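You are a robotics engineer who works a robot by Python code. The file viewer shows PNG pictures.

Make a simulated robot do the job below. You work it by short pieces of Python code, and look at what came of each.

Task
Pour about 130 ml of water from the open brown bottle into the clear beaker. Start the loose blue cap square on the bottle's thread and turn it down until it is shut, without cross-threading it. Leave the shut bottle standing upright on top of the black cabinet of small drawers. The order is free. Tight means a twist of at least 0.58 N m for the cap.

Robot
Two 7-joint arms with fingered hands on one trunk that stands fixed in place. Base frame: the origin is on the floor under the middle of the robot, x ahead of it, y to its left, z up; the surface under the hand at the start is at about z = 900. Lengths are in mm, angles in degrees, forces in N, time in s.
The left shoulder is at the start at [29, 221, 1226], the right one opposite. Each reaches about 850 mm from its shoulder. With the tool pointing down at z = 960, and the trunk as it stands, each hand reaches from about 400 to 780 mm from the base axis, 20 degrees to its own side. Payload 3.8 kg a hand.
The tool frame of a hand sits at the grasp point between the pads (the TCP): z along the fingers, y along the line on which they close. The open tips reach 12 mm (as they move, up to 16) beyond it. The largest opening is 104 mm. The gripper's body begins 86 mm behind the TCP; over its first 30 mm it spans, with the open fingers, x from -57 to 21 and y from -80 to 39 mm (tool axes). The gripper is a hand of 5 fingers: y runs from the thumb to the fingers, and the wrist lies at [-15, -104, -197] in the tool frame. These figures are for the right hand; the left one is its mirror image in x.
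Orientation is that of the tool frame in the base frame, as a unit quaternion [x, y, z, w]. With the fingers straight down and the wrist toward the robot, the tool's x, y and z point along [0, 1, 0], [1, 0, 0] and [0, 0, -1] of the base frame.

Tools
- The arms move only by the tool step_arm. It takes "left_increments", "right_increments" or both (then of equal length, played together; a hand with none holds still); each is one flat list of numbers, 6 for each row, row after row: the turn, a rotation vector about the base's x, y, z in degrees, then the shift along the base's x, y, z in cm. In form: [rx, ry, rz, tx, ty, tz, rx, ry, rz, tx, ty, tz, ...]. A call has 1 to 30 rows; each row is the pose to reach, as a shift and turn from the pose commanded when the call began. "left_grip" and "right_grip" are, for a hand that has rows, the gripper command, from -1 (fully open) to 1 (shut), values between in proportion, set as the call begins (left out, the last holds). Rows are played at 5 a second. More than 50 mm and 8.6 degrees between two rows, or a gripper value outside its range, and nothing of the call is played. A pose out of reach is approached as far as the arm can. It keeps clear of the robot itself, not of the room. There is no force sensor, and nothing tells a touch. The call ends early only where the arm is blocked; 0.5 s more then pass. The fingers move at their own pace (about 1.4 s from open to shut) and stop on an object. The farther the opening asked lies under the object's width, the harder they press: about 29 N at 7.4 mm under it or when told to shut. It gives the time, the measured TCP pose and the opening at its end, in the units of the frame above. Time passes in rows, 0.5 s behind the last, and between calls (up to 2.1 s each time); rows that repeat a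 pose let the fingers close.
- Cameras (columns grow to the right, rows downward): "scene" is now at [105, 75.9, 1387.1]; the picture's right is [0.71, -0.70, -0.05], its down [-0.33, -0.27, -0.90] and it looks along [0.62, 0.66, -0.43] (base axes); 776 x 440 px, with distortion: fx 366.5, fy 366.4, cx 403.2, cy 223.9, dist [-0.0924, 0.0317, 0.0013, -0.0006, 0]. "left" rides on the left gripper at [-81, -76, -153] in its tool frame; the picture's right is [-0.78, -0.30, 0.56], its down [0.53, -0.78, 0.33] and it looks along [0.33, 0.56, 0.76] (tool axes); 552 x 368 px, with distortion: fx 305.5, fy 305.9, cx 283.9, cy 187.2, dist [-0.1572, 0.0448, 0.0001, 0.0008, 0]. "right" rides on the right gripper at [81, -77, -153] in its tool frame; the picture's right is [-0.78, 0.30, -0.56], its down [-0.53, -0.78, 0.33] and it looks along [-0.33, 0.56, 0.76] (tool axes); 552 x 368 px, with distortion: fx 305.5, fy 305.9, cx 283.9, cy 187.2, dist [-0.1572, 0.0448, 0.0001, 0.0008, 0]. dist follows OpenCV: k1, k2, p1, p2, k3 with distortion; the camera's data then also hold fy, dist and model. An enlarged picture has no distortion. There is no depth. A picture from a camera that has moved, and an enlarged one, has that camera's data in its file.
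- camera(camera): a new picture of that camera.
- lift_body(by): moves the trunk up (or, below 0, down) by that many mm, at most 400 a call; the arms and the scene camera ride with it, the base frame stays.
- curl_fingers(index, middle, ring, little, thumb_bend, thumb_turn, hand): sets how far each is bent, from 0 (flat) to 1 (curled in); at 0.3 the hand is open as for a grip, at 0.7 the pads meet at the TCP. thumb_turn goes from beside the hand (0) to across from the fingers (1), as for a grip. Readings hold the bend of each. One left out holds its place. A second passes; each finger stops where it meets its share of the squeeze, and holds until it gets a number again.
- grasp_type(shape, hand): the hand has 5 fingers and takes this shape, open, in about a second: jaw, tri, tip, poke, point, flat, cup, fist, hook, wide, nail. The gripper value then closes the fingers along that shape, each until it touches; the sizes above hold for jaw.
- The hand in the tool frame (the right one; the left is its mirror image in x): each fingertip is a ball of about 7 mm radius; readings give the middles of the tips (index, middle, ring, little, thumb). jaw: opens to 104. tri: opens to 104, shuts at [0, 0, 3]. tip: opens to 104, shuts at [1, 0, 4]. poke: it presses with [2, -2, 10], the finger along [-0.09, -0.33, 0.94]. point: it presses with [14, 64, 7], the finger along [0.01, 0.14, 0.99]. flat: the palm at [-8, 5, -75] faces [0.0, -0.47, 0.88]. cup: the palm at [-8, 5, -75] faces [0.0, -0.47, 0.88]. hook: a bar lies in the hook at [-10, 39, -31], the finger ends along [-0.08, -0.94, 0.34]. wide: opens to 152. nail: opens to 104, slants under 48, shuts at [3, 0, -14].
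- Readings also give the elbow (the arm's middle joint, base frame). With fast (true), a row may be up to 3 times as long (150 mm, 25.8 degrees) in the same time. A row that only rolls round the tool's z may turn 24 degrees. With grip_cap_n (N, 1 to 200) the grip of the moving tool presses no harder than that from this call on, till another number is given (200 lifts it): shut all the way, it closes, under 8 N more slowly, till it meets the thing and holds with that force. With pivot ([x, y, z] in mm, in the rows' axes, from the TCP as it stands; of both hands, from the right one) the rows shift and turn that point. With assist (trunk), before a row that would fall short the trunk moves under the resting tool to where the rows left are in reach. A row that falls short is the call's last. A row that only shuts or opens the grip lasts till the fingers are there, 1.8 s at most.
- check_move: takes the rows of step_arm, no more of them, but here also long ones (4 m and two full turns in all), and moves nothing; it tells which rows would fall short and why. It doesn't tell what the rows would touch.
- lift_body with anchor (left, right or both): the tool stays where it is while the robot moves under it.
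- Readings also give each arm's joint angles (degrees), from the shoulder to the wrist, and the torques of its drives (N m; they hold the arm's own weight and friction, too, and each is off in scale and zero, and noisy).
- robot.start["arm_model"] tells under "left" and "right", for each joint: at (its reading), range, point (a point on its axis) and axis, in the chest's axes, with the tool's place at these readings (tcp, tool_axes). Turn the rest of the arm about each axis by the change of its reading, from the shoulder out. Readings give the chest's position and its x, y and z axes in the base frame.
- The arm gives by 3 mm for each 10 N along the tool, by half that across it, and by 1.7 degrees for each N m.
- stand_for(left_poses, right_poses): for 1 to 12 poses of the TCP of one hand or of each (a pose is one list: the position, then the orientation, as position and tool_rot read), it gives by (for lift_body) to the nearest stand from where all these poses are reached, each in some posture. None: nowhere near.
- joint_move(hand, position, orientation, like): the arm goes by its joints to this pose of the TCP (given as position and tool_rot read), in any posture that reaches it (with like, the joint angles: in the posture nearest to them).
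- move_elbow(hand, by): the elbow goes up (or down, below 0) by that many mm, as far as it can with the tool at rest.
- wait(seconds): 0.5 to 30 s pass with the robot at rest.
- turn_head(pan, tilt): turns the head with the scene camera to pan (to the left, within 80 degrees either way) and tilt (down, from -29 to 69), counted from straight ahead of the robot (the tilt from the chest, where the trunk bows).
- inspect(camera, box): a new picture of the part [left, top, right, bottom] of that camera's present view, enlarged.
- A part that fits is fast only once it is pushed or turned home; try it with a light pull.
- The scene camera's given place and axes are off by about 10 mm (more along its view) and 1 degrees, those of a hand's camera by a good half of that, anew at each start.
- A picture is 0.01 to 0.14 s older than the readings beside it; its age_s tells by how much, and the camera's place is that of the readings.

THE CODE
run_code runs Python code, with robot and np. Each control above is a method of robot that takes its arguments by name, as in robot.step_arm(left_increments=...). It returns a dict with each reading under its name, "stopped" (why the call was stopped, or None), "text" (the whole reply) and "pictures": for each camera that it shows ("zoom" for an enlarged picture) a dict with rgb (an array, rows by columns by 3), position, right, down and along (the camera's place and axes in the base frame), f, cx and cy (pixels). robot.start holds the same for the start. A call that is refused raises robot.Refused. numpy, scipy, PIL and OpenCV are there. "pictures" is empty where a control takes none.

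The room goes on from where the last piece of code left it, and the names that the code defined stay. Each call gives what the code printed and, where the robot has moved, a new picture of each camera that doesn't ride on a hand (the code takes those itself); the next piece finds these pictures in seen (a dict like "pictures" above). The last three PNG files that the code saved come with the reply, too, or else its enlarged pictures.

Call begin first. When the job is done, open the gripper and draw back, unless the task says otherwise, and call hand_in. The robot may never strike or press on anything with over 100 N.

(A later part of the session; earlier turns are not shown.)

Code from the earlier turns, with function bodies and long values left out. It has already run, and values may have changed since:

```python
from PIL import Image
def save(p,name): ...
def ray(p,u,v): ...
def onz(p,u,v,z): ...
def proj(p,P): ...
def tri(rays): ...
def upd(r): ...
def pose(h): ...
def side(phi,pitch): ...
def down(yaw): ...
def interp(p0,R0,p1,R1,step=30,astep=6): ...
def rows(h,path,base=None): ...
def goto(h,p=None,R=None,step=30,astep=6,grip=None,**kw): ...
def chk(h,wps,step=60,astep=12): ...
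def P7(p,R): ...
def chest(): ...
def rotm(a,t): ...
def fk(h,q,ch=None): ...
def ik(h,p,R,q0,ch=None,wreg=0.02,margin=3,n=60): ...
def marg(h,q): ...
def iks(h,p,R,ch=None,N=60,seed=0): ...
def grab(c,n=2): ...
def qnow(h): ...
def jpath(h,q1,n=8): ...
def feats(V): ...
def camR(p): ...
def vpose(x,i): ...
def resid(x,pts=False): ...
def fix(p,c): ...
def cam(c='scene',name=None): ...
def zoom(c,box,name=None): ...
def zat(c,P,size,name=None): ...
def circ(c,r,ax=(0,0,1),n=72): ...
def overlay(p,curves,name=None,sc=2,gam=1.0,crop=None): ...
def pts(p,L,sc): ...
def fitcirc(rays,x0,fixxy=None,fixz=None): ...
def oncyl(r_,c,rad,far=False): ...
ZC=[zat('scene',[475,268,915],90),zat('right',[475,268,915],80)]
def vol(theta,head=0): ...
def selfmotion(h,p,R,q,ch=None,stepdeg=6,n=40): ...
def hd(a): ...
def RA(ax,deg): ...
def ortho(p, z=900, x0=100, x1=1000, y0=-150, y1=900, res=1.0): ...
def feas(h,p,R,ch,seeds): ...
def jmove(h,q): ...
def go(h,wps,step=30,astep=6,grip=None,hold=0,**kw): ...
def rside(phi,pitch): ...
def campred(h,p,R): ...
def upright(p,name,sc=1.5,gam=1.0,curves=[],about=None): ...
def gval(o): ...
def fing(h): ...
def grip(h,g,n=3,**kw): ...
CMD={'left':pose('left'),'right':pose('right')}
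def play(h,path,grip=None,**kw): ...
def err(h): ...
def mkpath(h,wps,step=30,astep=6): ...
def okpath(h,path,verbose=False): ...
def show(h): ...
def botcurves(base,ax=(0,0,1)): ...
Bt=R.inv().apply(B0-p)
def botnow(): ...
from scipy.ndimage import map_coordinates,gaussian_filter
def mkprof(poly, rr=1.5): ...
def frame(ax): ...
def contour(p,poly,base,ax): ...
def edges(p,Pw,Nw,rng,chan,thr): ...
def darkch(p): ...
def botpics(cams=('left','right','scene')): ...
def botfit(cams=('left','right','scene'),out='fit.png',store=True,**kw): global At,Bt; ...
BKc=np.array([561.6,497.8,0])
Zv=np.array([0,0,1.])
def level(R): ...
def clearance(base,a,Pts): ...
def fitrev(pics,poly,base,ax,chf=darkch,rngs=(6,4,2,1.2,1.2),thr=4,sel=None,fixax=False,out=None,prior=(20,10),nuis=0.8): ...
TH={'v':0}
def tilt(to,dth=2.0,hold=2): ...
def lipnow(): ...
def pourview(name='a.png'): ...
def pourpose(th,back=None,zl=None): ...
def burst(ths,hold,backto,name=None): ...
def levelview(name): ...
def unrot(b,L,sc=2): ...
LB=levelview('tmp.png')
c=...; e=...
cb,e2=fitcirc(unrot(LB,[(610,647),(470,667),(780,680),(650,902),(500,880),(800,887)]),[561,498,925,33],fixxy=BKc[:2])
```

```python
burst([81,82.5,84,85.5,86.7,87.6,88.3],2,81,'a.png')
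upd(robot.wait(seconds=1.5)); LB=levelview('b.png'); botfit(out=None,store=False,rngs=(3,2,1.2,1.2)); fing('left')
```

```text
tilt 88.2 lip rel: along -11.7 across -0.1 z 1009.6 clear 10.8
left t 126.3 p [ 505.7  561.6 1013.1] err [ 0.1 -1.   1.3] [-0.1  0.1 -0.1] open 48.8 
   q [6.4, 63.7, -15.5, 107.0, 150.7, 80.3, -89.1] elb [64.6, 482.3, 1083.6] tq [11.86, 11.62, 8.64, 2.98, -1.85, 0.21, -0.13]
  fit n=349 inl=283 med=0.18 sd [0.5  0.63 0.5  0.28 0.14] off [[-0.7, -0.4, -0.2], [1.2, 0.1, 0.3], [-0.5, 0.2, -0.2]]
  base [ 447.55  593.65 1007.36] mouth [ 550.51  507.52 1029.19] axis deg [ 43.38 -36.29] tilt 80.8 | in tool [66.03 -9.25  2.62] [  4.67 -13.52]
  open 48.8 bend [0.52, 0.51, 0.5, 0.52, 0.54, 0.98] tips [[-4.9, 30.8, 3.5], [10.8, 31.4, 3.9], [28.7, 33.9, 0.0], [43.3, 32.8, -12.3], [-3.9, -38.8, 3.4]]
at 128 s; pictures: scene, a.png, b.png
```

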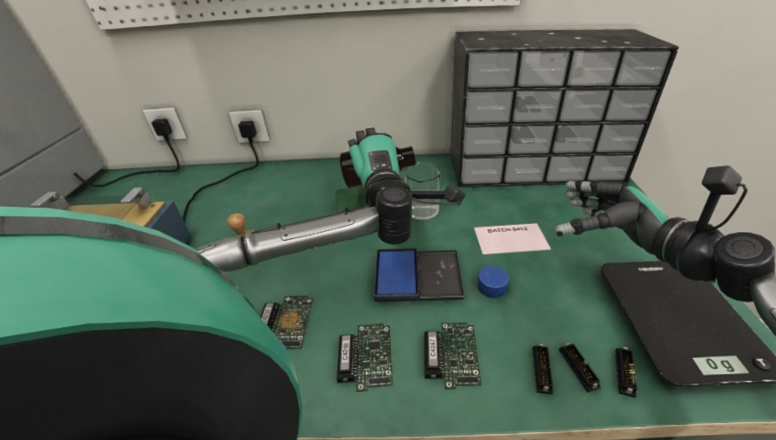

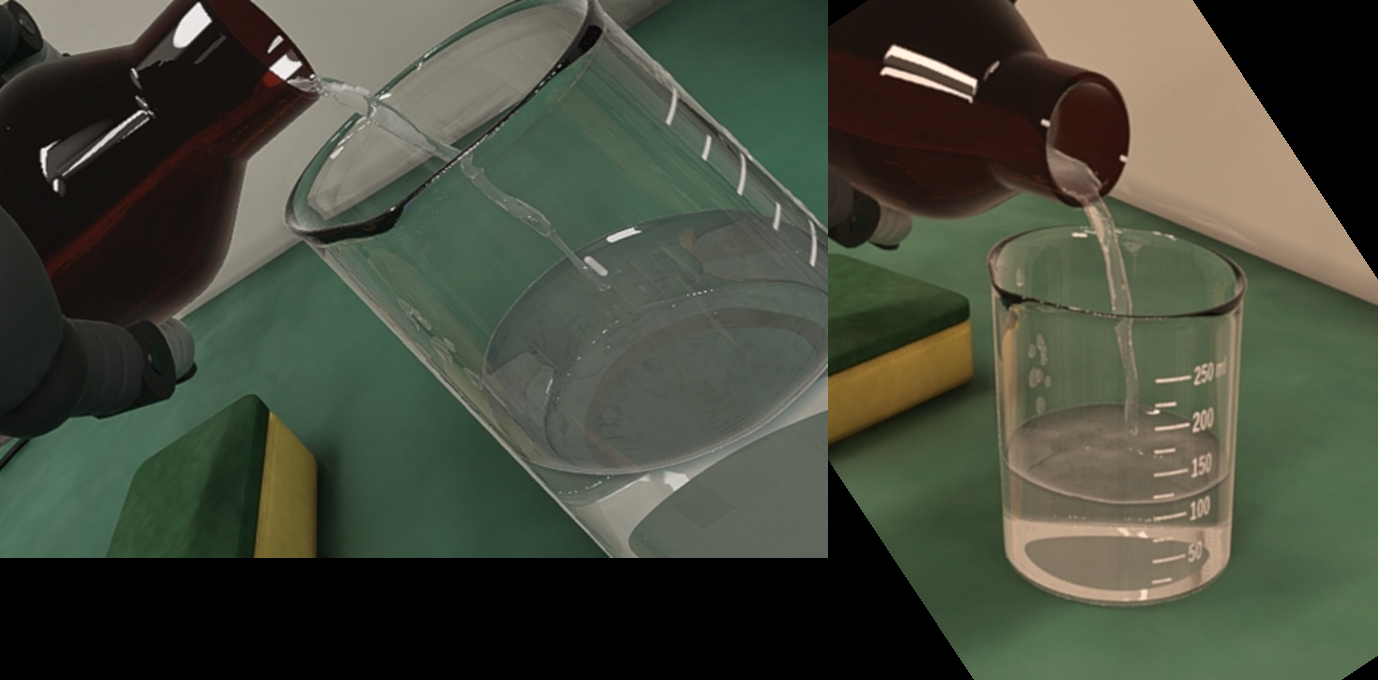

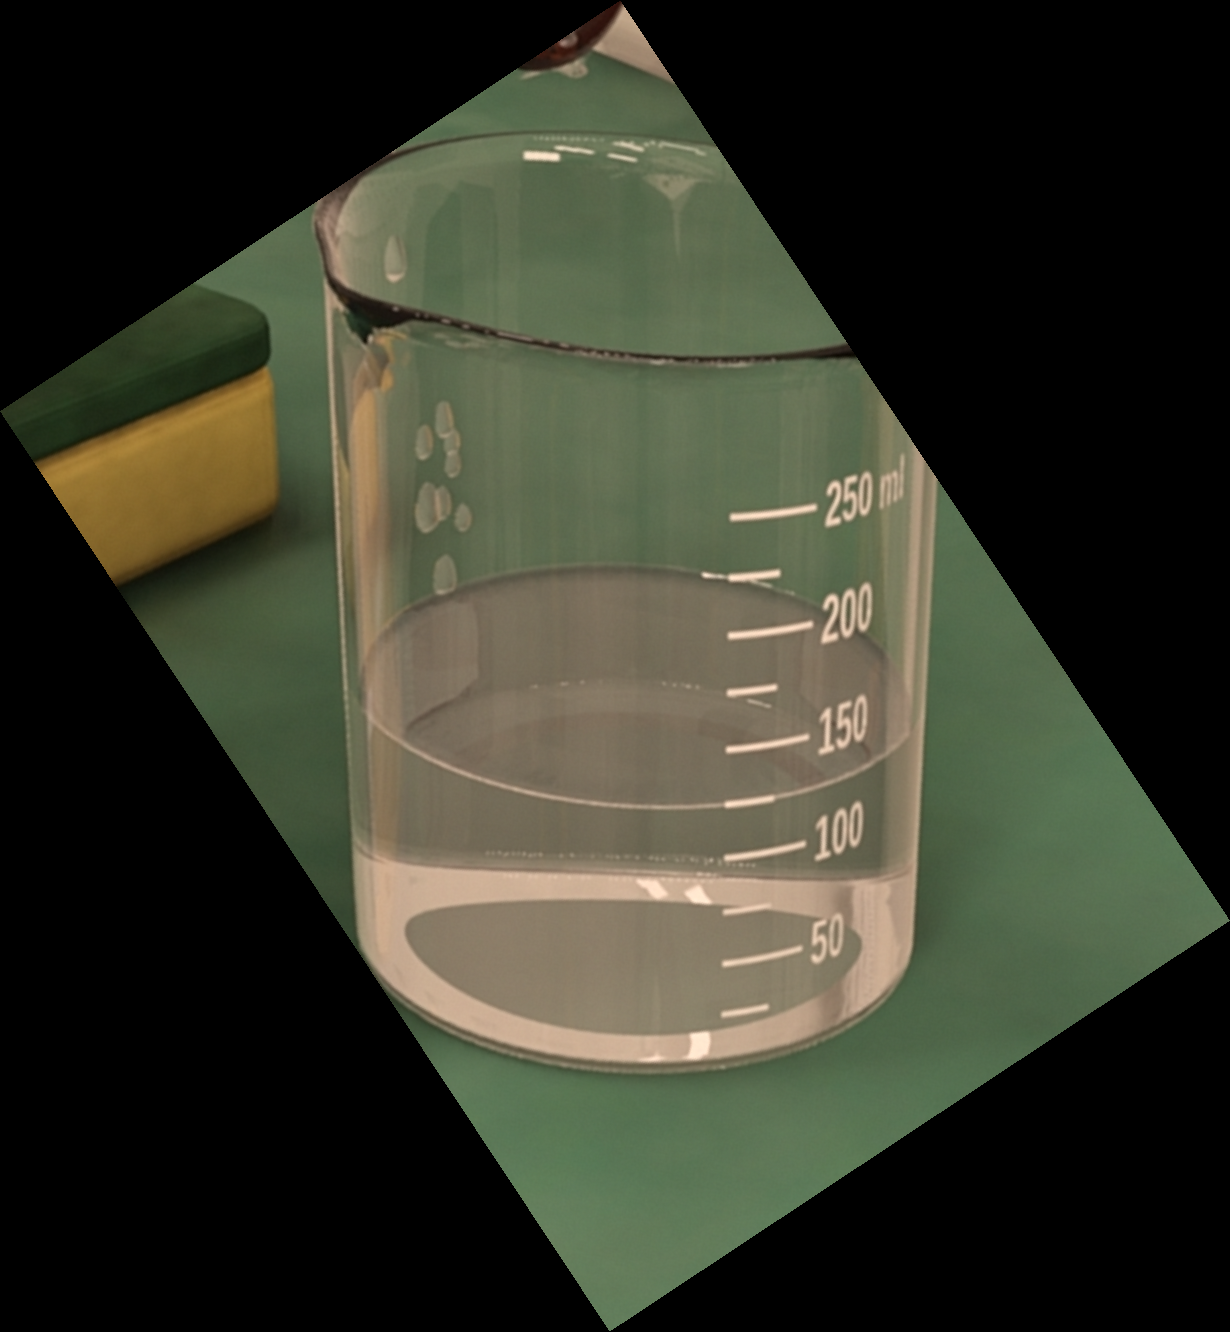

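```python
burst([82.5,84,85.5,86.7,87.7,88.5],2,81,'a.png')
upd(robot.wait(seconds=2)); LB=levelview('b.png'); fing('left')
```

```text
tilt 88.3 lip rel: along -11.9 across 1.2 z 1010.8 clear 12.0
left t 132.0 p [ 505.4  561.3 1012.5] err [-0.2 -1.3  0.7] [ 0.   0.2 -0. ] open 48.8 
   q [6.5, 63.5, -15.4, 106.9, 150.6, 80.2, -89.5] elb [66.8, 480.4, 1082.9] tq [11.71, 11.62, 8.64, 3.25, -1.85, 0.2, -0.1]
  open 48.8 bend [0.52, 0.51, 0.5, 0.52, 0.54, 0.98] tips [[-4.9, 30.8, 3.5], [10.8, 31.4, 3.9], [28.7, 33.9, 0.0], [43.3, 32.8, -12.3], [-3.9, -38.8, 3.4]]
at 134 s; pictures: scene, a.png, b.png
```

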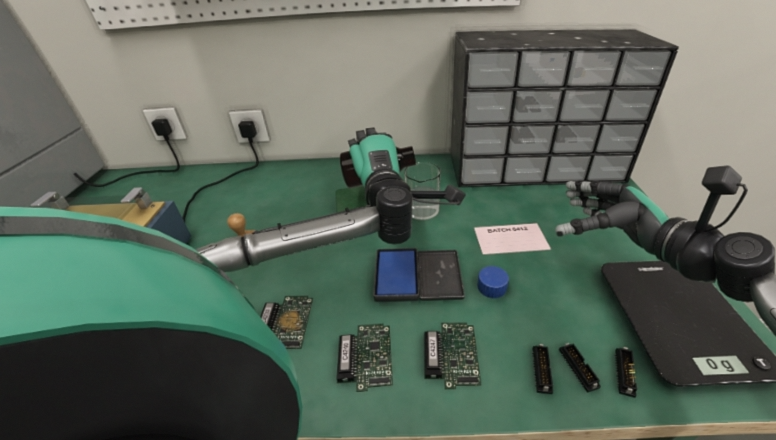

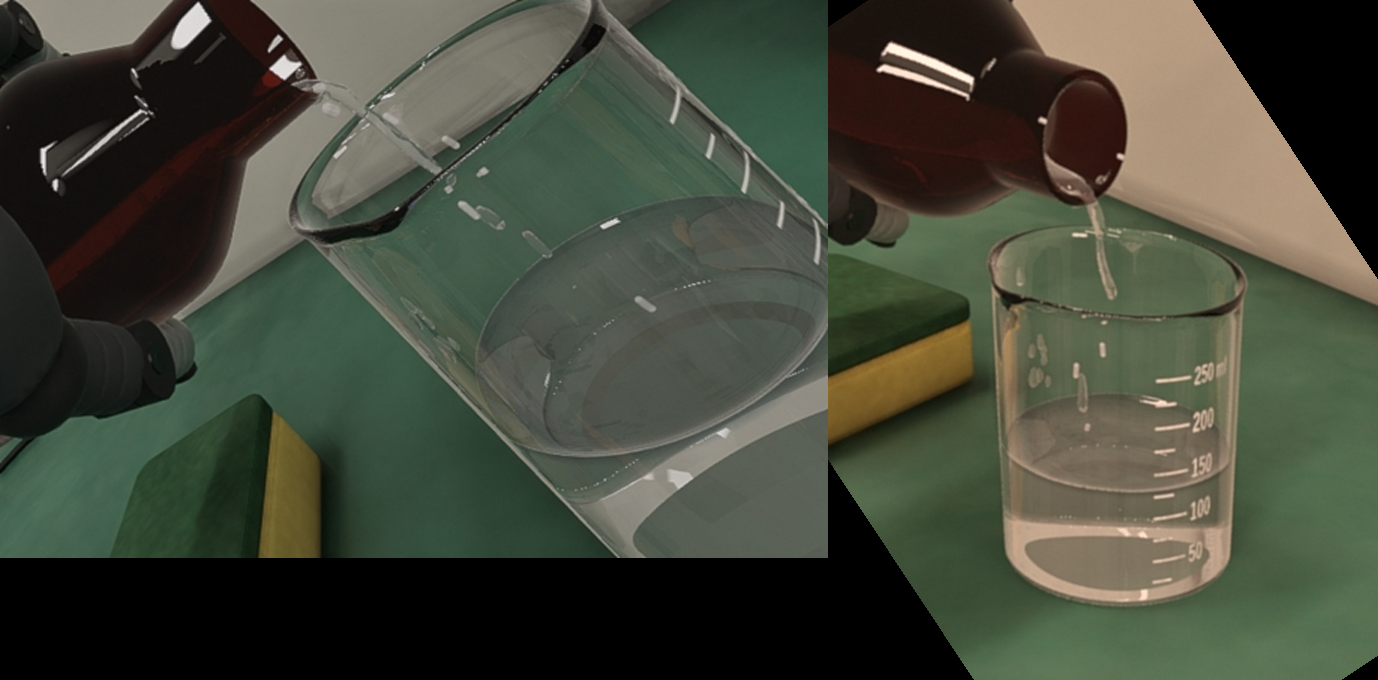

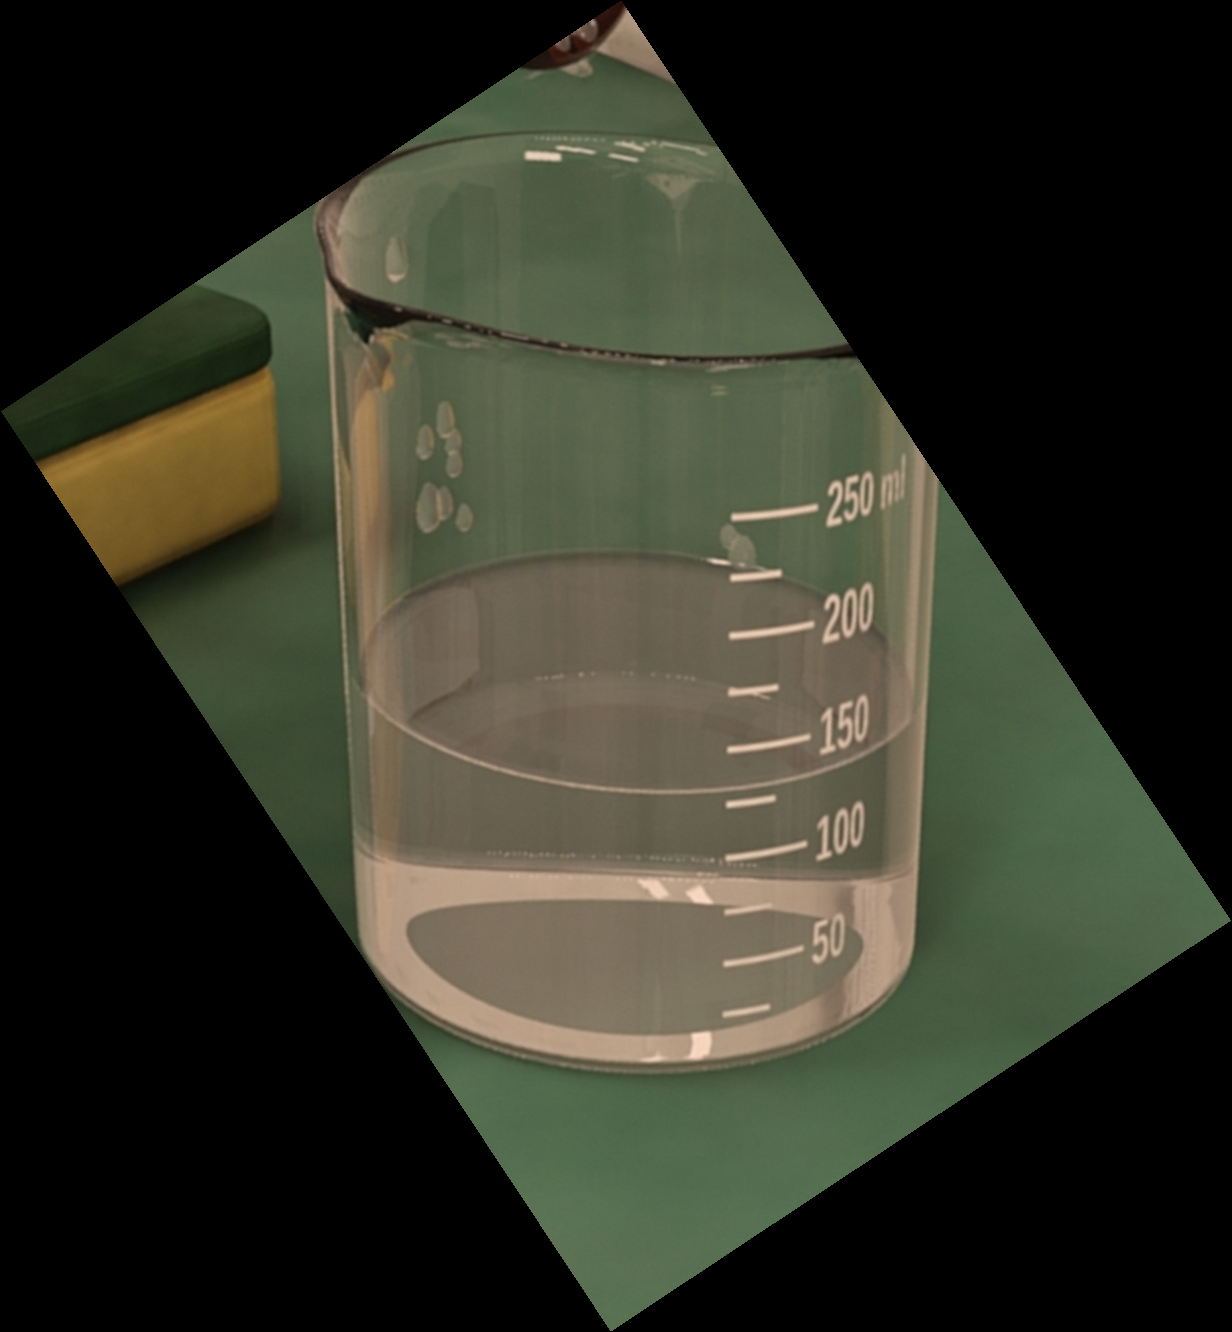

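```python
tilt(60,1.5); tilt(0,2.5); botfit(out=None); fing('left')
zat('scene',[520,520,920],220,'a.png'); cam('right','b.png');
```

```text
left t 137.4 p [ 500.9  564.3 1000.3] err [-0.8 -1.6 -1.5] [-0.2 -0.  -0.3] open 48.8 
   q [-2.2, 61.9, -6.5, 108.4, 151.7, 76.5, -69.4] elb [45.3, 476.0, 1076.3] tq [10.84, 11.93, 8.43, 3.51, -1.82, 0.18, -0.1]
left t 142.7 p [ 499.6  566.  1044. ] err [-0.7 -1.1  0. ] [ 0.1 -0.2 -0.1] open 48.5 
   q [-10.5, 44.9, 15.4, 113.5, 154.6, 60.6, -30.8] elb [7.7, 433.2, 1018.9] tq [8.13, 11.09, 7.39, 5.18, -1.57, -0.54, -0.06]
  fit n=413 inl=325 med=0.23 sd [0.51 0.59 0.49 0.17 0.08] off [[-0.9, 0.5, -0.7], [0.9, -0.3, 0.8], [0.0, -0.2, -0.1]]
  base [487.33 560.95 978.64] mouth [ 487.32  562.18 1114.63] axis deg [-0.    0.52] tilt 0.5 | in tool [66.27 -7.19  2.35] [  4.89 -13.13]
  open 48.5 bend [0.52, 0.51, 0.49, 0.52, 0.55, 0.98] tips [[-4.9, 30.8, 3.5], [10.8, 31.4, 3.9], [28.7, 33.9, 0.0], [43.3, 32.8, -12.3], [-3.9, -38.8, 3.4]]
at 143 s; pictures: scene, a.png, b.png
```

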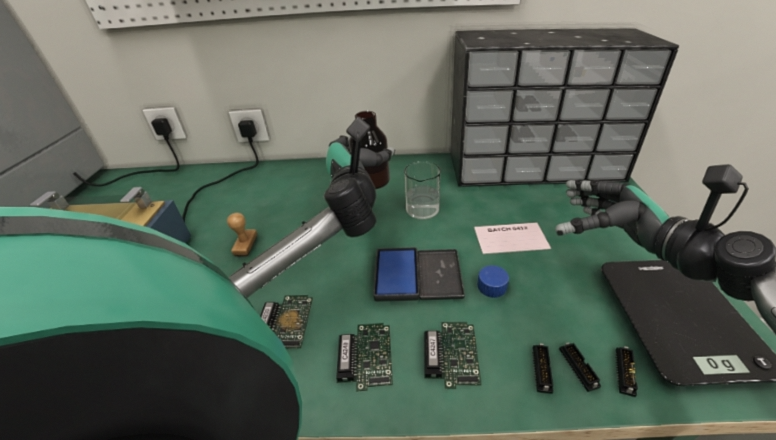

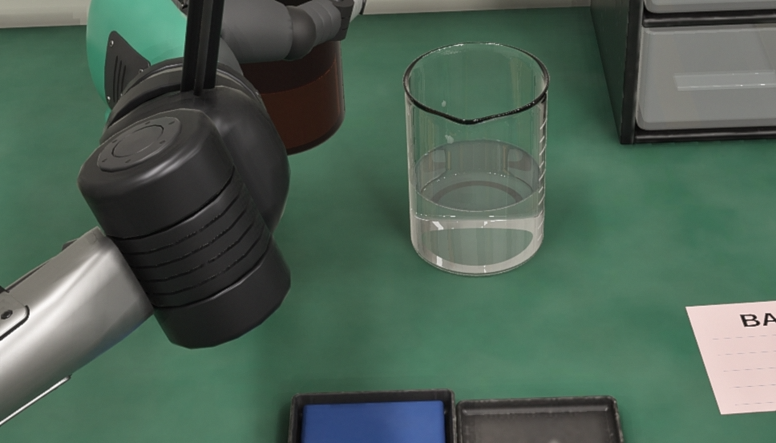

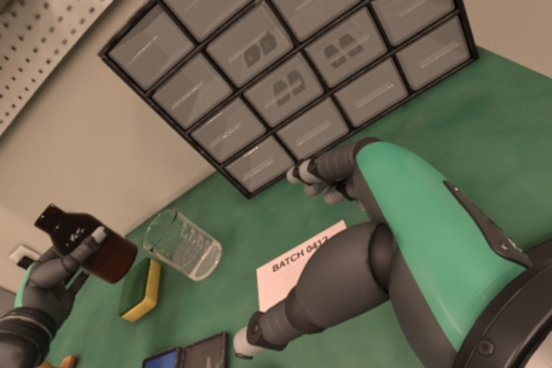

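```python
go('right',[((570,220,1080),rside(108,30))])
r=upd(robot.grasp_type(shape='tri',hand='right')); fing('right')
CAP=np.array([481.8,269.9,899.6])
RC=down(45)
go('right',[((500,240,1060),RC),(CAP+[0,0,75]-RC.apply([-2,0,0]),RC)],grip=gval(72),hold=3); fing('right')
cam('right','a.png'); zat('scene',CAP+[0,0,50],200,'b.png');
```

```text
right t 143.8 p [ 570.1  220.7 1079.4] err [ 0.1  0.7 -0.6] [-0.1  0.2 -0. ] open 103.8 
   q [77.1, 7.8, -72.9, 66.2, 90.0, -32.1, 47.6] elb [313.4, -233.6, 1141.6] tq [17.34, -1.47, 7.5, 2.61, 0.3, 0.96, -0.11]
  open 102.1 bend [0.31, 0.3, 0.93, 0.92, 0.3, 0.97] tips [[8.8, 58.1, 3.9], [-9.2, 58.8, 4.7], [-25.6, -6.5, -52.2], [-37.0, -9.2, -55.4], [-0.1, -59.2, 1.6]]
right t 148.4 p [479.4 270.4 974.5] err [-1.  -0.9 -0.1] [-0.2  0.2 -0.2] open 73.3 
   q [90.0, -13.7, -93.4, 61.7, 65.6, -55.3, 38.4] elb [304.7, -122.2, 1194.6] tq [15.07, -0.25, 6.83, 0.21, -0.37, 0.69, 0.01]
  open 73.3 bend [0.42, 0.42, 0.95, 0.96, 0.42, 0.99] tips [[9.5, 42.9, 3.5], [-7.6, 42.7, 4.3], [-25.1, -7.1, -55.5], [-37.2, -8.1, -61.7], [-0.4, -42.8, 3.2]]
at 148 s; pictures: scene, a.png, b.png
```

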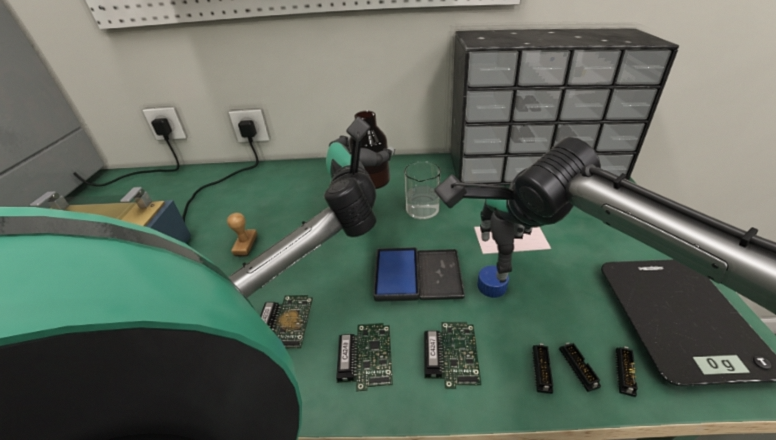

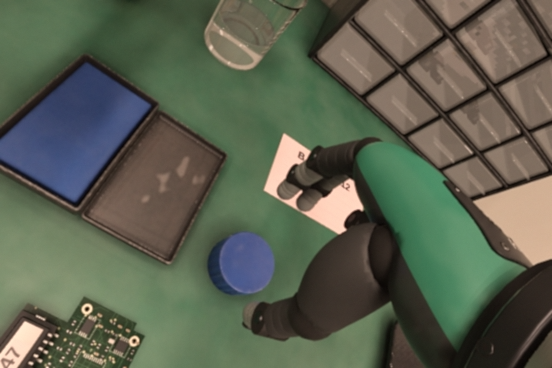

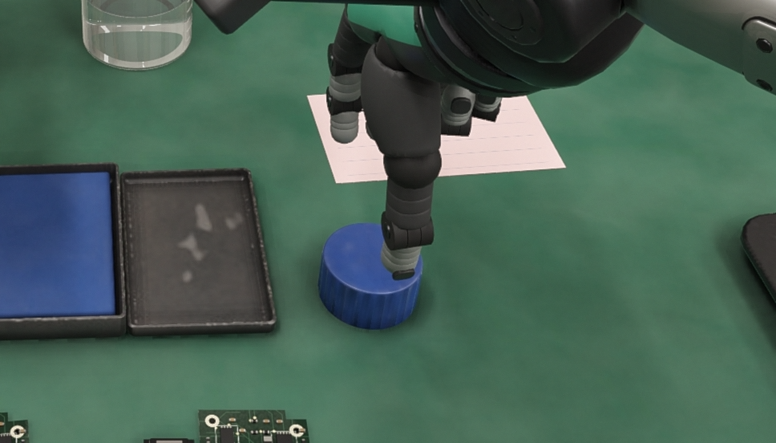

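```python
def bluech(p):
    I=gaussian_filter(np.asarray(p['rgb'],float),(0.8,0.8,0)); s=I.sum(2)+25
    return -400*(I[...,2]-np.maximum(I[...,0],I[...,1]))/s
CPa=[(0,0),(23,0),(23.4,0.5),(23.4,23.0),(22.9,23.8),(22.3,24.1),(0,24.1)]
def cappics(c,cams):
    return [zat(k,c,60 if k=='right' else 70) for k in cams]
pics=cappics(CAP+[0,0,12],('right','scene'))
b,a=fitrev(pics+ZC,CPa,CAP,Zv,chf=bluech,out='fit.png',thr=3,rngs=(4,2,1.2,1.2)); print(b,np.degrees(a))
for p in pics+ZC:
    P,N,F=contour(p,CPa,b,a); d,ok,E=edges(p,b+P@F.T,N@F.T,1.5,bluech(p),3)
    print([(z,round(float(np.median(d[ok&(np.abs(P[:,2]-z)<2.1)])),1)) for z in range(0,25,4) if (ok&(np.abs(P[:,2]-z)<2.1)).any()])
```

```text
fit n=198 inl=180 med=0.18 sd [0.61 0.47 0.79 0.98 1.05] off [[0.2, 0.8, 0.2], [-0.5, -0.2, -0.4], [-0.4, -0.2, -0.3], [0.7, -0.3, 0.5]]
[478.9  268.31 904.21] [-0.1  -0.17 57.3 ]
[(0, -0.1), (4, 0.1), (8, 0.1), (12, 0.1), (16, 0.1), (20, -0.2), (24, 0.3)]
[(0, 0.6), (4, 0.4), (8, 0.4), (12, 0.4), (16, 0.4), (20, 0.2), (24, -0.2)]
[(0, 0.6), (4, 0.4), (8, 0.4), (12, 0.4), (16, 0.4), (20, 0.2), (24, -0.2)]
[(0, 0.0), (4, 0.1), (8, 0.1), (12, 0.1), (16, 0.1), (20, 0.2), (24, 0.8)]
at 148 s; pictures: none, as the robot has not moved
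```

View /workdir/runs/start0/fit.png

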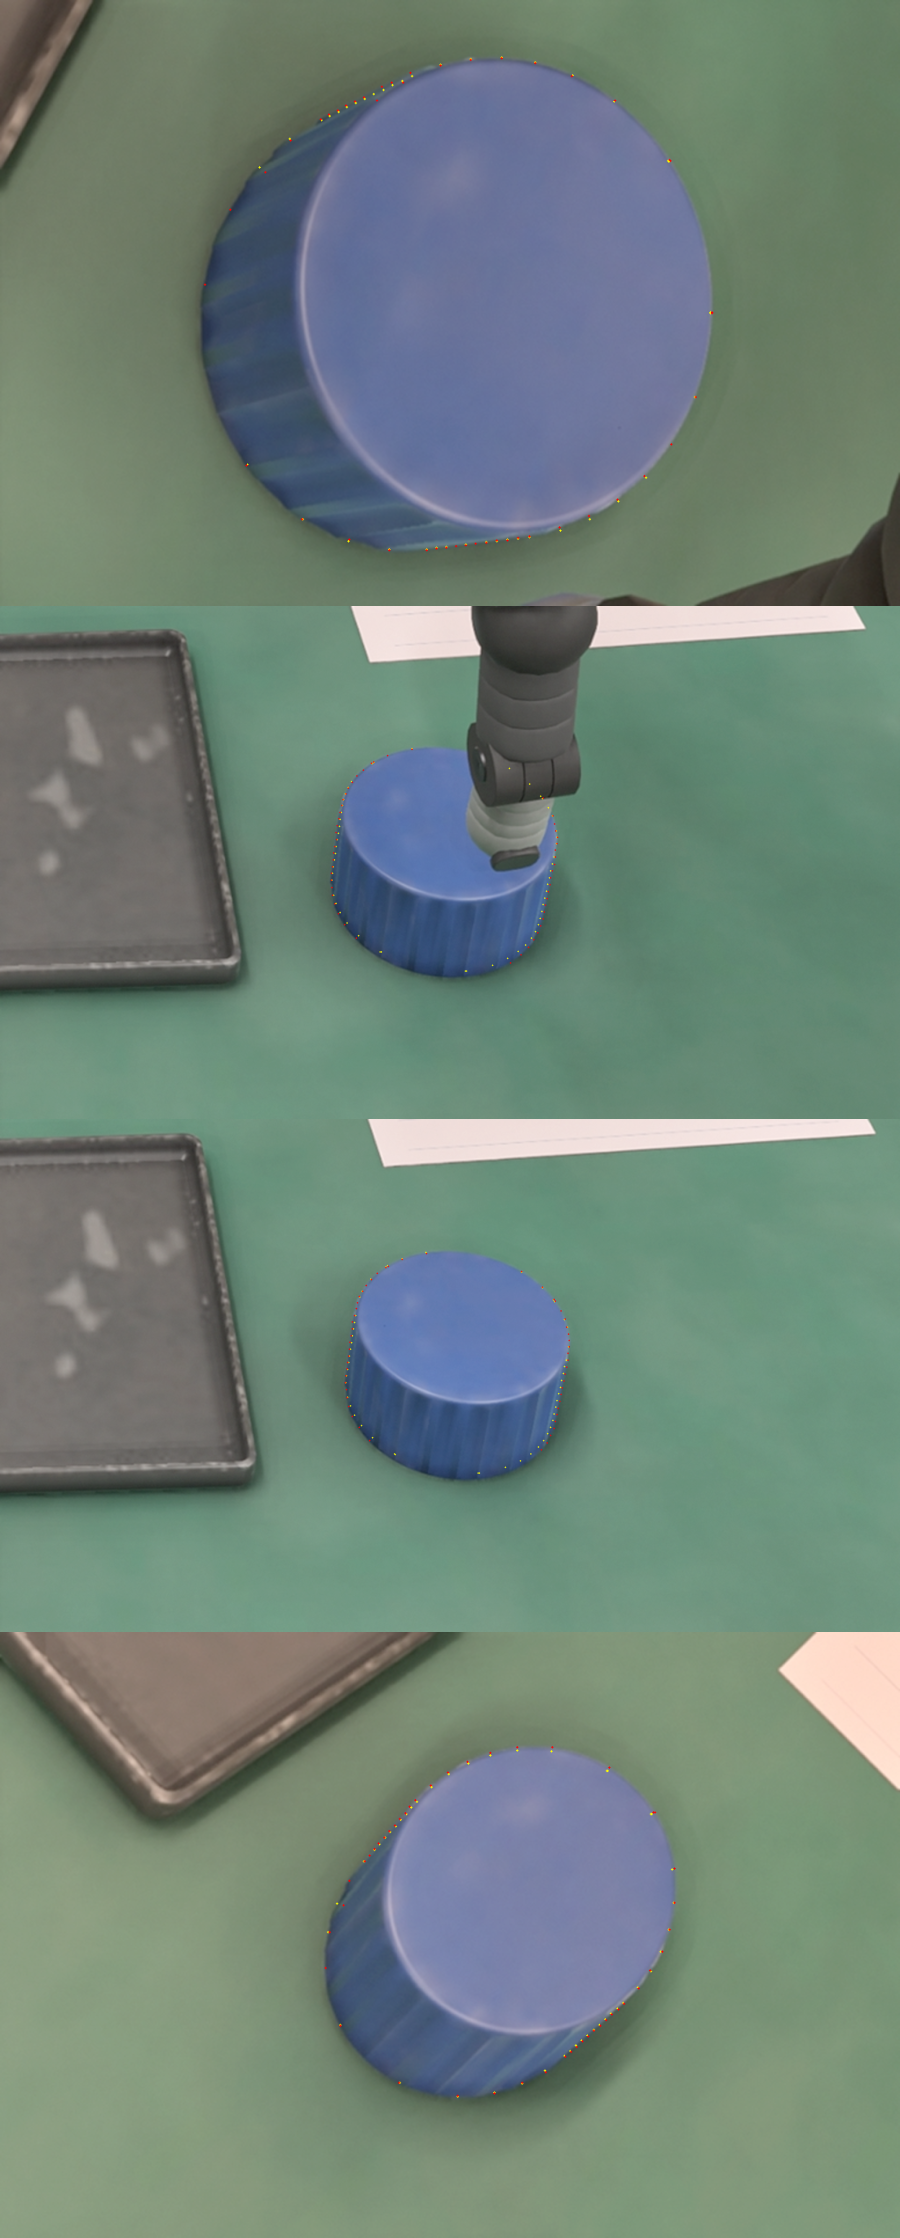

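```python
_mk=mkprof
def mkprof(poly):
    poly=np.array(poly,float); out=[]; small=poly[:,1].max()<40
    for i in range(len(poly)-1):
        a,b=poly[i],poly[i+1]; d=b-a; L=np.linalg.norm(d); n=np.array([d[1],-d[0]])/L
        for t in np.linspace(0,1,max(2,int(L/(1.2 if small else 2.0))))[1:-1]: out.append([*(a+d*t),*n])
        if i<len(poly)-2:
            d2=poly[i+2]-b; n2=np.array([d2[1],-d2[0]])/np.linalg.norm(d2); a1=np.arctan2(n[1],n[0]);a2=np.arctan2(n2[1],n2[0])
            if a2>a1:
                for an in np.linspace(a1,a2,max(2,int(np.degrees(a2-a1)/(1.2 if small else 4)))): out.append([*b,np.cos(an),np.sin(an)])
    return np.array(out)
for rr,hh in ((23.8,24.5),(24.0,24.5),(24.0,25.2),(23.9,25.8)):
    CPa=[(0,0),(rr-.3,0),(rr,0.4),(rr,hh-1.5),(rr-.6,hh-.4),(rr-1.4,hh),(0,hh)]
    b,a=fitrev(pics+ZC,CPa,CAP,Zv,chf=bluech,thr=3,rngs=(4,2,1.2,1.2)); print(rr,hh,b,np.degrees(a))
```

```text
fit n=556 inl=551 med=0.07 sd [0.48 0.43 0.57 0.57 0.55] off [[0.3, 0.2, -0.1], [-0.5, -0.2, -0.2], [-0.4, -0.3, -0.0], [0.6, 0.4, 0.3]]
23.8 24.5 [480.53 269.03 901.61] [-1.95 -0.88 57.26]
  fit n=554 inl=548 med=0.07 sd [0.48 0.43 0.57 0.55 0.54] off [[0.0, -0.6, 0.1], [-0.0, 0.0, -0.2], [0.0, -0.1, -0.0], [0.0, 0.7, 0.2]]
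24.0 24.5 [481.94 269.75 899.43] [-1.95 -0.93 57.26]
  fit n=573 inl=567 med=0.07 sd [0.47 0.43 0.56 0.5  0.5 ] off [[-0.2, -1.0, 0.1], [0.2, 0.1, -0.1], [0.3, 0.1, -0.1], [-0.3, 0.8, 0.1]]
24.0 25.2 [482.47 270.04 897.95] [-1.14 -0.61 57.28]
  fit n=576 inl=571 med=0.07 sd [0.48 0.43 0.56 0.49 0.48] off [[-0.2, -1.0, 0.1], [0.2, 0.1, -0.1], [0.3, 0.1, -0.2], [-0.3, 0.7, 0.2]]
23.9 25.8 [482.33 269.91 897.78] [-0.84 -0.25 57.29]
at 148 s; pictures: none, as the robot has not moved
```

```python
rr,hh=23.75,26.2
CPa=[(0,0),(rr-.3,0),(rr,0.4),(rr,hh-1.5),(rr-.6,hh-.4),(rr-1.4,hh),(0,hh)]
b,a=fitrev(pics+ZC,CPa,CAP,Zv,chf=bluech,thr=3,rngs=(4,2,1.2,1.2)); print(rr,hh,b,np.degrees(a))
CAP=np.r_[b[:2],899.6]
go('right',[(CAP+[0,0,40],RC)],step=15,grip=gval(64),hold=1)
go('right',[(CAP+[0,0,17.5],RC)],step=8,hold=3); fing('right')
zoom('right',[100,130,370,368],'a.png'); zat('scene',CAP+[0,0,20],90,'b.png');
```

```text
fit n=584 inl=581 med=0.07 sd [0.48 0.43 0.56 0.49 0.49] off [[-0.1, -0.7, 0.1], [0.1, 0.0, -0.1], [0.2, 0.0, -0.2], [-0.2, 0.6, 0.3]]
23.75 26.2 [481.75 269.58 898.45] [-0.7  -0.13 57.29]
right t 149.4 p [482.  270.1 939.2] err [ 0.3  0.5 -0.4] [-0.3  0.2 -0.2] open 65.3 
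   q [84.2, -14.1, -92.6, 59.8, 60.3, -54.0, 37.6] elb [301.7, -118.6, 1168.0] tq [14.82, -1.4, 6.35, 0.92, -0.44, 0.71, 0.07]
right t 150.7 p [481.2 270.2 916.4] err [-0.5  0.6 -0.7] [-0.2  0.2 -0.2] open 65.2 
   q [81.9, -14.7, -93.8, 58.0, 58.7, -52.0, 37.5] elb [299.0, -119.8, 1158.3] tq [14.91, -1.74, 6.6, 0.85, -0.31, 0.55, 0.0]
  open 65.2 bend [0.45, 0.46, 0.95, 0.96, 0.45, 0.99] tips [[9.3, 39.0, 4.0], [-8.8, 39.0, 4.2], [-24.6, -7.6, -55.2], [-35.7, -8.0, -61.8], [-0.3, -40.0, 2.3]]
at 151 s; pictures: scene, a.png, b.png
```

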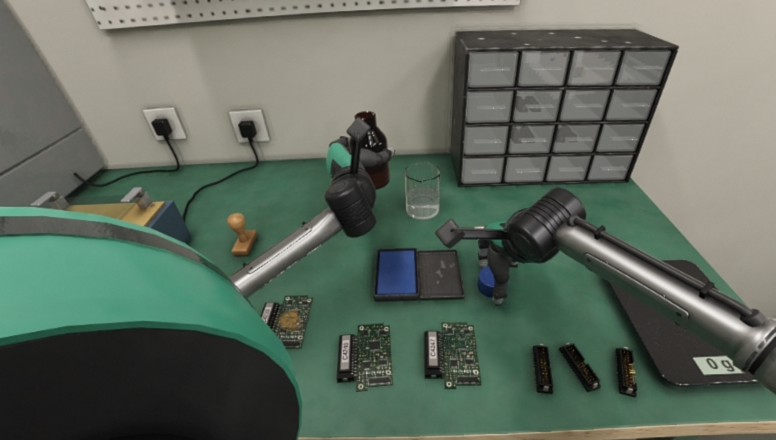

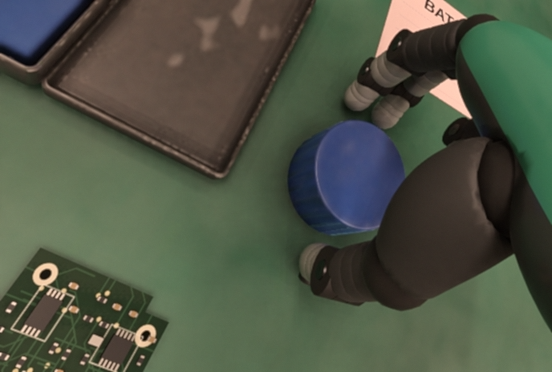

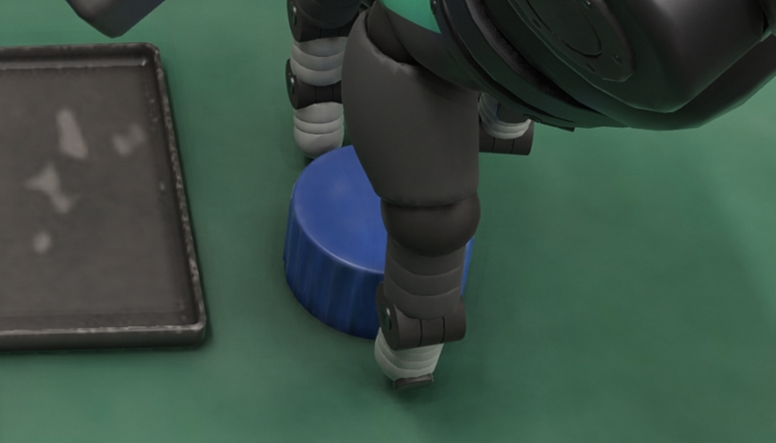

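```python
grip('right',1.0,n=8,grip_cap_n=6)
grip('right',1.0,n=4,grip_cap_n=15); show('right')
p,R=pose('right'); Ct=R.inv().apply(CAP-p); Ca=R.inv().apply(Zv)
def capnow():
    p,R=pose('right'); return p+R.apply(Ct),R.apply(Ca)
def capfit(cams=('right','scene'),out='fit.png',store=True,**kw):
    global Ct,Ca
    b0,a0=capnow(); pics=cappics(b0+12*a0,cams); kw.setdefault('rngs',(3,2,1.2,0.8)); b,a=fitrev(pics,CPa,b0,a0,chf=bluech,thr=3,out=out,**kw)
    p,R=pose('right'); bt=R.inv().apply(b-p); at=R.inv().apply(a)
    print('  cap base',b,'axis deg',np.degrees(a[:2]),'tilt %.1f'%np.degrees(np.arccos(a[2])),'| in tool',bt,np.degrees(at[:2]))
    if store: Ct,Ca=bt,at
    return b,a
capfit(out=None)
go('right',[(CMD['right'][0]+[0,0,50],None)],step=8,hold=2); fing('right'); capfit();
```

```text
open 39.7 bend [0.56, 0.56, 1.0, 1.0, 0.53, 1.0] tips [[9.0, 24.8, 3.8], [-10.3, 25.7, 4.1], [-25.7, -6.0, -65.7], [-37.1, -5.6, -69.7], [0.3, -29.8, 2.7]]
  open 37.2 bend [0.56, 0.57, 1.0, 1.0, 0.55, 1.0] tips [[9.0, 24.8, 3.8], [-8.8, 24.9, 4.4], [-24.9, -4.9, -65.0], [-37.1, -5.6, -69.7], [0.7, -30.3, 3.0]]
right t 154.5 p [481.3 270.2 916.5] err [-0.4  0.6 -0.6] [-0.2  0.2 -0.2] open 37.2 
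   q [81.9, -14.7, -93.8, 58.0, 58.7, -52.0, 37.5] elb [299.0, -119.8, 1158.3] tq [14.71, -2.01, 6.55, 0.72, -0.31, 0.64, 0.0]
  fit n=224 inl=217 med=0.12 sd [0.72 0.6  0.83 0.97 1.21] off [[0.2, 0.3, 0.2], [-0.2, -0.3, -0.2]]
  cap base [482.24 269.81 898.93] axis deg [-0.52  0.38] tilt 0.6 | in tool [-0.95  0.47 17.57] [ 0.65 -0.36]
right t 156.5 p [482.  270.8 966.8] err [ 0.3  1.2 -0.3] [-0.2  0.2 -0.2] open 37.5 
   q [85.9, -13.7, -89.6, 61.0, 60.9, -57.1, 36.7] elb [304.9, -124.1, 1176.1] tq [15.12, -1.96, 6.91, 0.46, -0.27, 0.58, -0.03]
  open 37.5 bend [0.56, 0.56, 1.0, 1.0, 0.55, 1.0] tips [[9.0, 24.8, 3.8], [-8.8, 24.9, 4.4], [-25.1, -4.3, -65.5], [-37.6, -6.2, -71.0], [0.7, -30.3, 3.0]]
  fit n=250 inl=238 med=0.12 sd [0.71 0.59 0.77 0.85 1.09] off [[0.5, -0.1, 0.1], [-0.5, 0.1, -0.1]]
  cap base [484.6  270.72 946.34] axis deg [-1.23 -1.  ] tilt 1.6 | in tool [-1.9   1.88 20.45] [ 0.17 -1.83]
at 157 s; pictures: scene, fit.png
```

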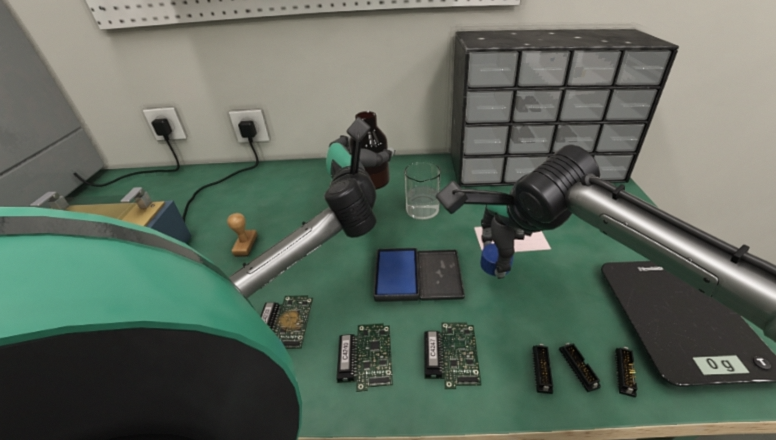

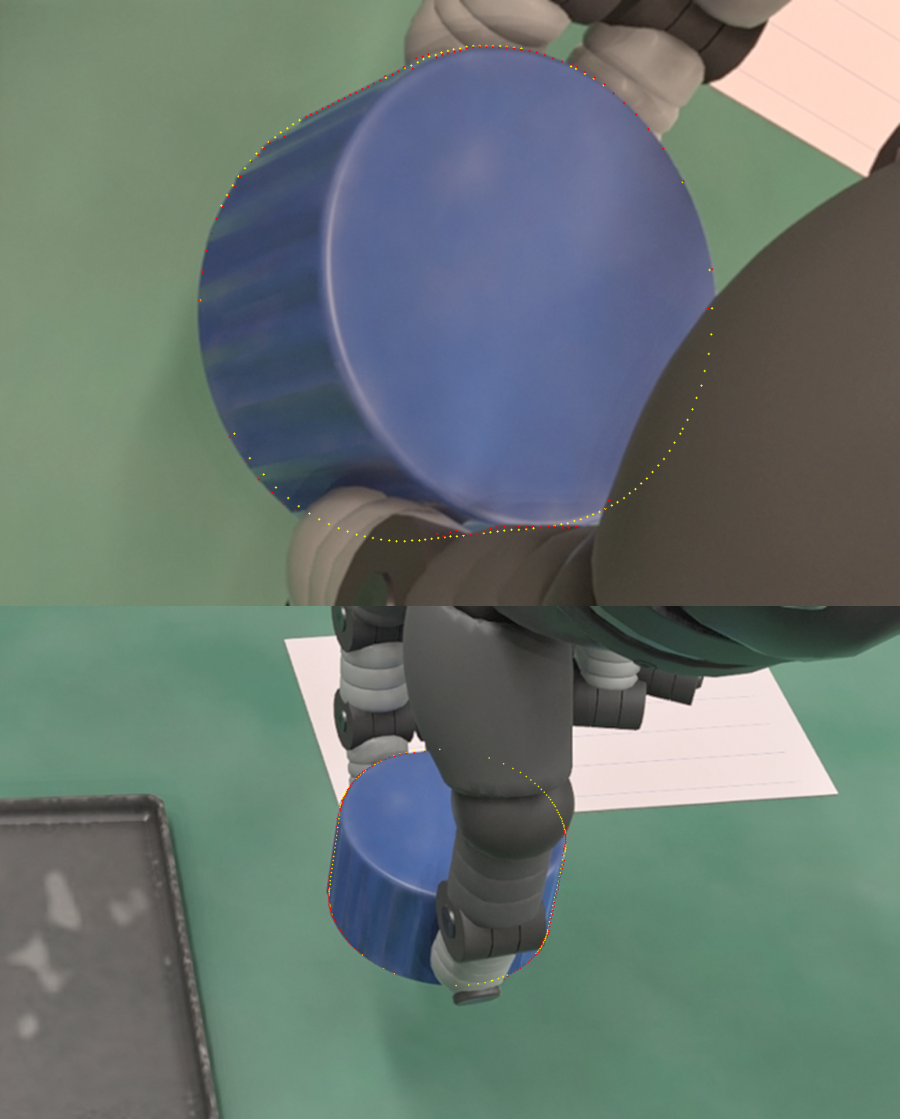

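```python
go('right',[((482,270,1060),None),((540,20,1170),down(60))],step=30,astep=5)
SPOT=np.array([525.,185.,899.6])
def botpose(base,phi):
    R=level(side(phi,12)); return np.array(base,float)-R.apply(Bt),R
wps=[botpose((480,555,1020),13),botpose((470,400,1020),-15),botpose((500,280,990),-35),botpose(SPOT+[0,0,30],-45)]
print(okpath('left',mkpath('left',wps+[botpose(SPOT,-45)]),True))
go('left',wps,step=16,astep=2.5,hold=2)
botfit(cams=('left','right','scene'),out='fit.png');
```

```text
right t 160.4 p [ 539.7   21.  1168.9] err [-0.3  1.  -1.1] [-0.3 -0.1 -0. ] open 37.0 
   q [97.4, 24.1, -69.7, 80.3, 91.5, -75.0, -3.5] elb [303.4, -316.9, 1245.9] tq [15.9, 0.65, 7.75, 0.19, 0.02, 0.88, 0.02]
every row is in reach
left fingertips at the last pose, as now bent (base frame): [[560.0, 194.0, 971.0], [558.0, 198.0, 955.0], [556.0, 206.0, 939.0], [544.0, 217.0, 928.0], [510.0, 146.0, 965.0]]
True
left t 168.6 p [532.9 176.2 994.4] err [-2.4 -0.8 -0.6] [-0.  -0.1 -0.1] open 47.3 
   q [4.2, 50.6, -26.3, 122.2, 150.9, 35.2, -27.6] elb [59.7, 436.4, 1023.3] tq [10.88, 5.04, 7.15, 6.07, -0.95, -0.43, -0.07]
  fit n=317 inl=248 med=0.20 sd [0.55 0.49 0.57 0.12 0.18] off [[-0.2, -0.1, -0.7], [0.2, 0.1, 0.2], [-0.1, -0.0, 0.5]]
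  base [522.48 184.79 928.93] mouth [ 521.36  187.87 1064.9 ] axis deg [-0.47  1.3 ] tilt 1.4 | in tool [66.46 -6.93  1.8 ] [  5.49 -14.25]
at 169 s; pictures: scene, fit.png
```

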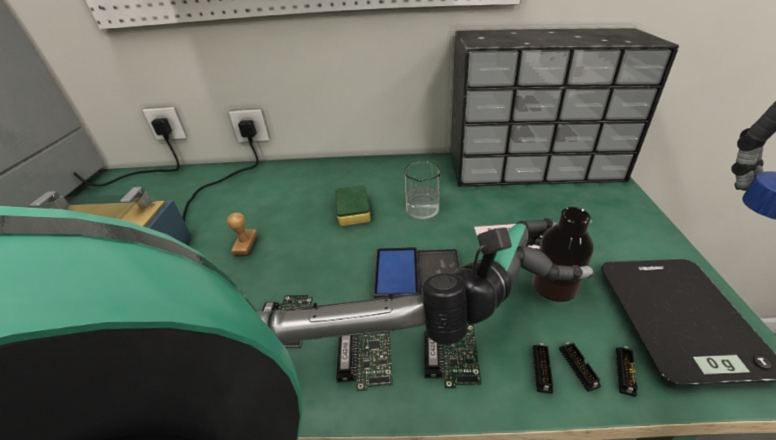

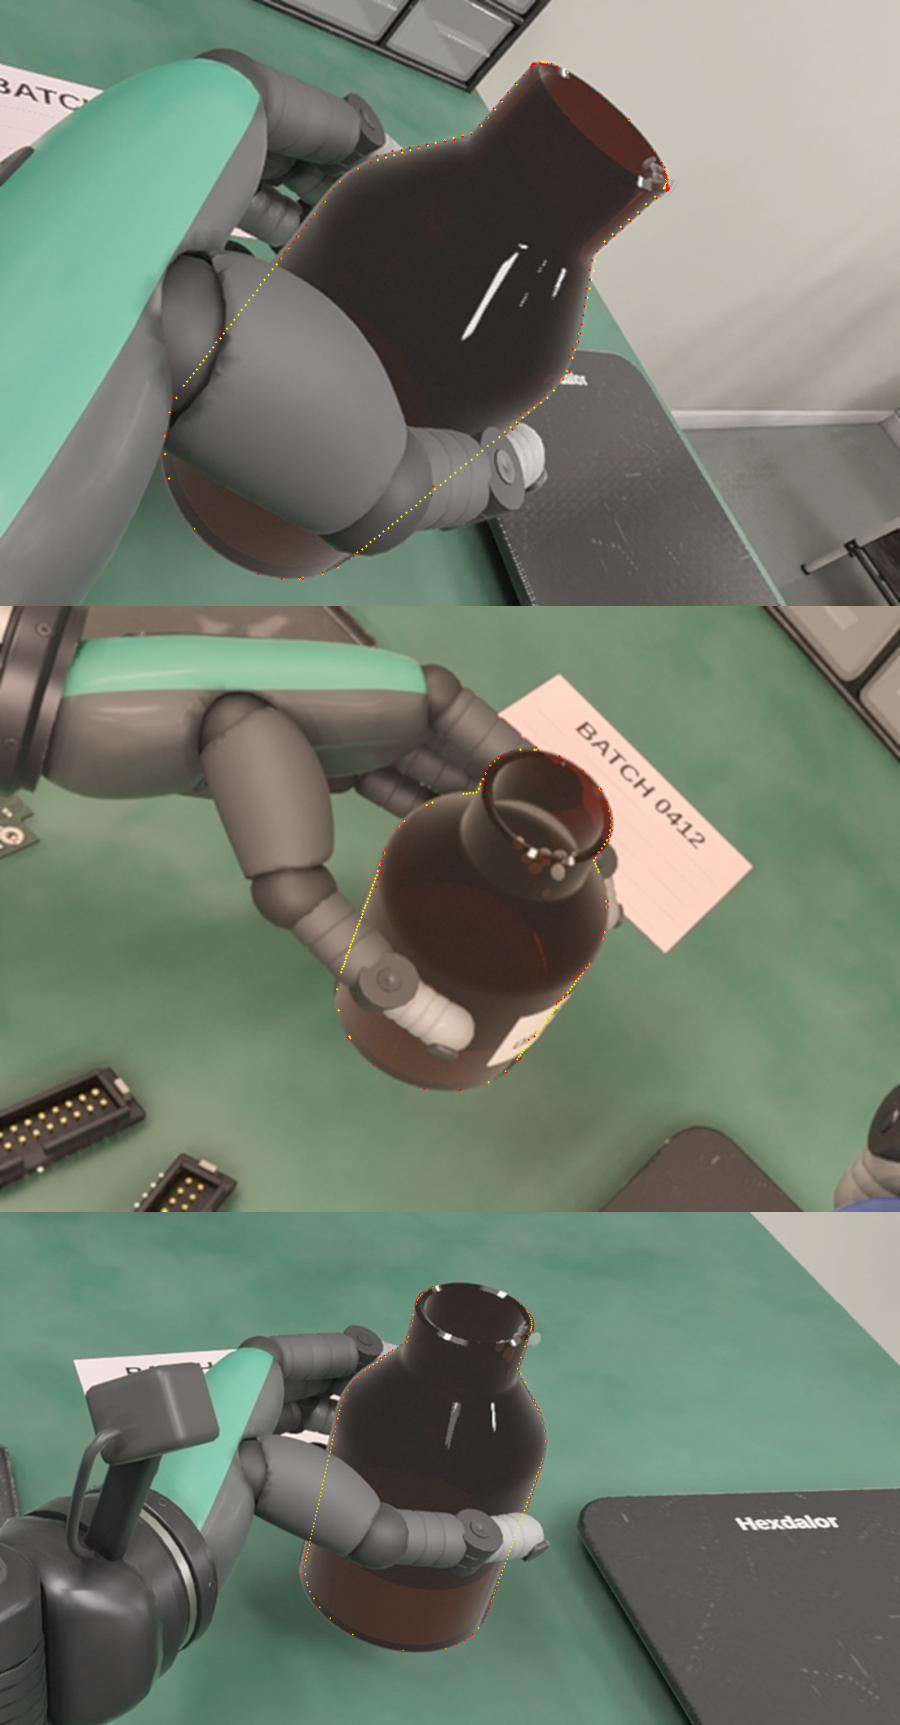

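```python
go('left',[botpose(SPOT+[2,1,8],-45)],step=6,astep=1,hold=1)
go('left',[botpose(SPOT+[2,1,-0.3],-45)],step=2,astep=1,hold=2)
b,a=botfit(out=None)
```

```text
left t 169.8 p [535.8 174.2 971.4] err [-2.2 -1.8 -1.4] [-0.1  0.  -0.3] open 47.3 
   q [3.9, 48.4, -27.6, 119.1, 147.5, 33.7, -27.2] elb [58.9, 431.5, 1016.6] tq [10.17, 4.83, 7.44, 6.41, -1.08, -0.43, -0.02]
left t 171.3 p [537.7 175.3 965.2] err [-0.3 -0.7  0.7] [-0.2  0.1 -0.2] open 47.3 
   q [3.5, 47.6, -27.5, 118.0, 146.2, 32.8, -26.5] elb [58.4, 427.3, 1009.8] tq [8.46, 5.92, 5.26, 5.01, -0.61, -0.02, -0.31]
  fit n=324 inl=236 med=0.21 sd [0.55 0.5  0.59 0.11 0.15] off [[-0.2, 0.8, 0.0], [0.0, -0.3, -0.1], [0.1, -0.5, 0.1]]
  base [524.61 185.55 899.66] mouth [ 525.06  186.23 1035.66] axis deg [0.19 0.29] tilt 0.3 | in tool [67.12 -8.15  0.18] [  5.64 -14.22]
at 171 s; pictures: scene, 494_zoom.png, 496_zoom.png, 498_zoom.png
```

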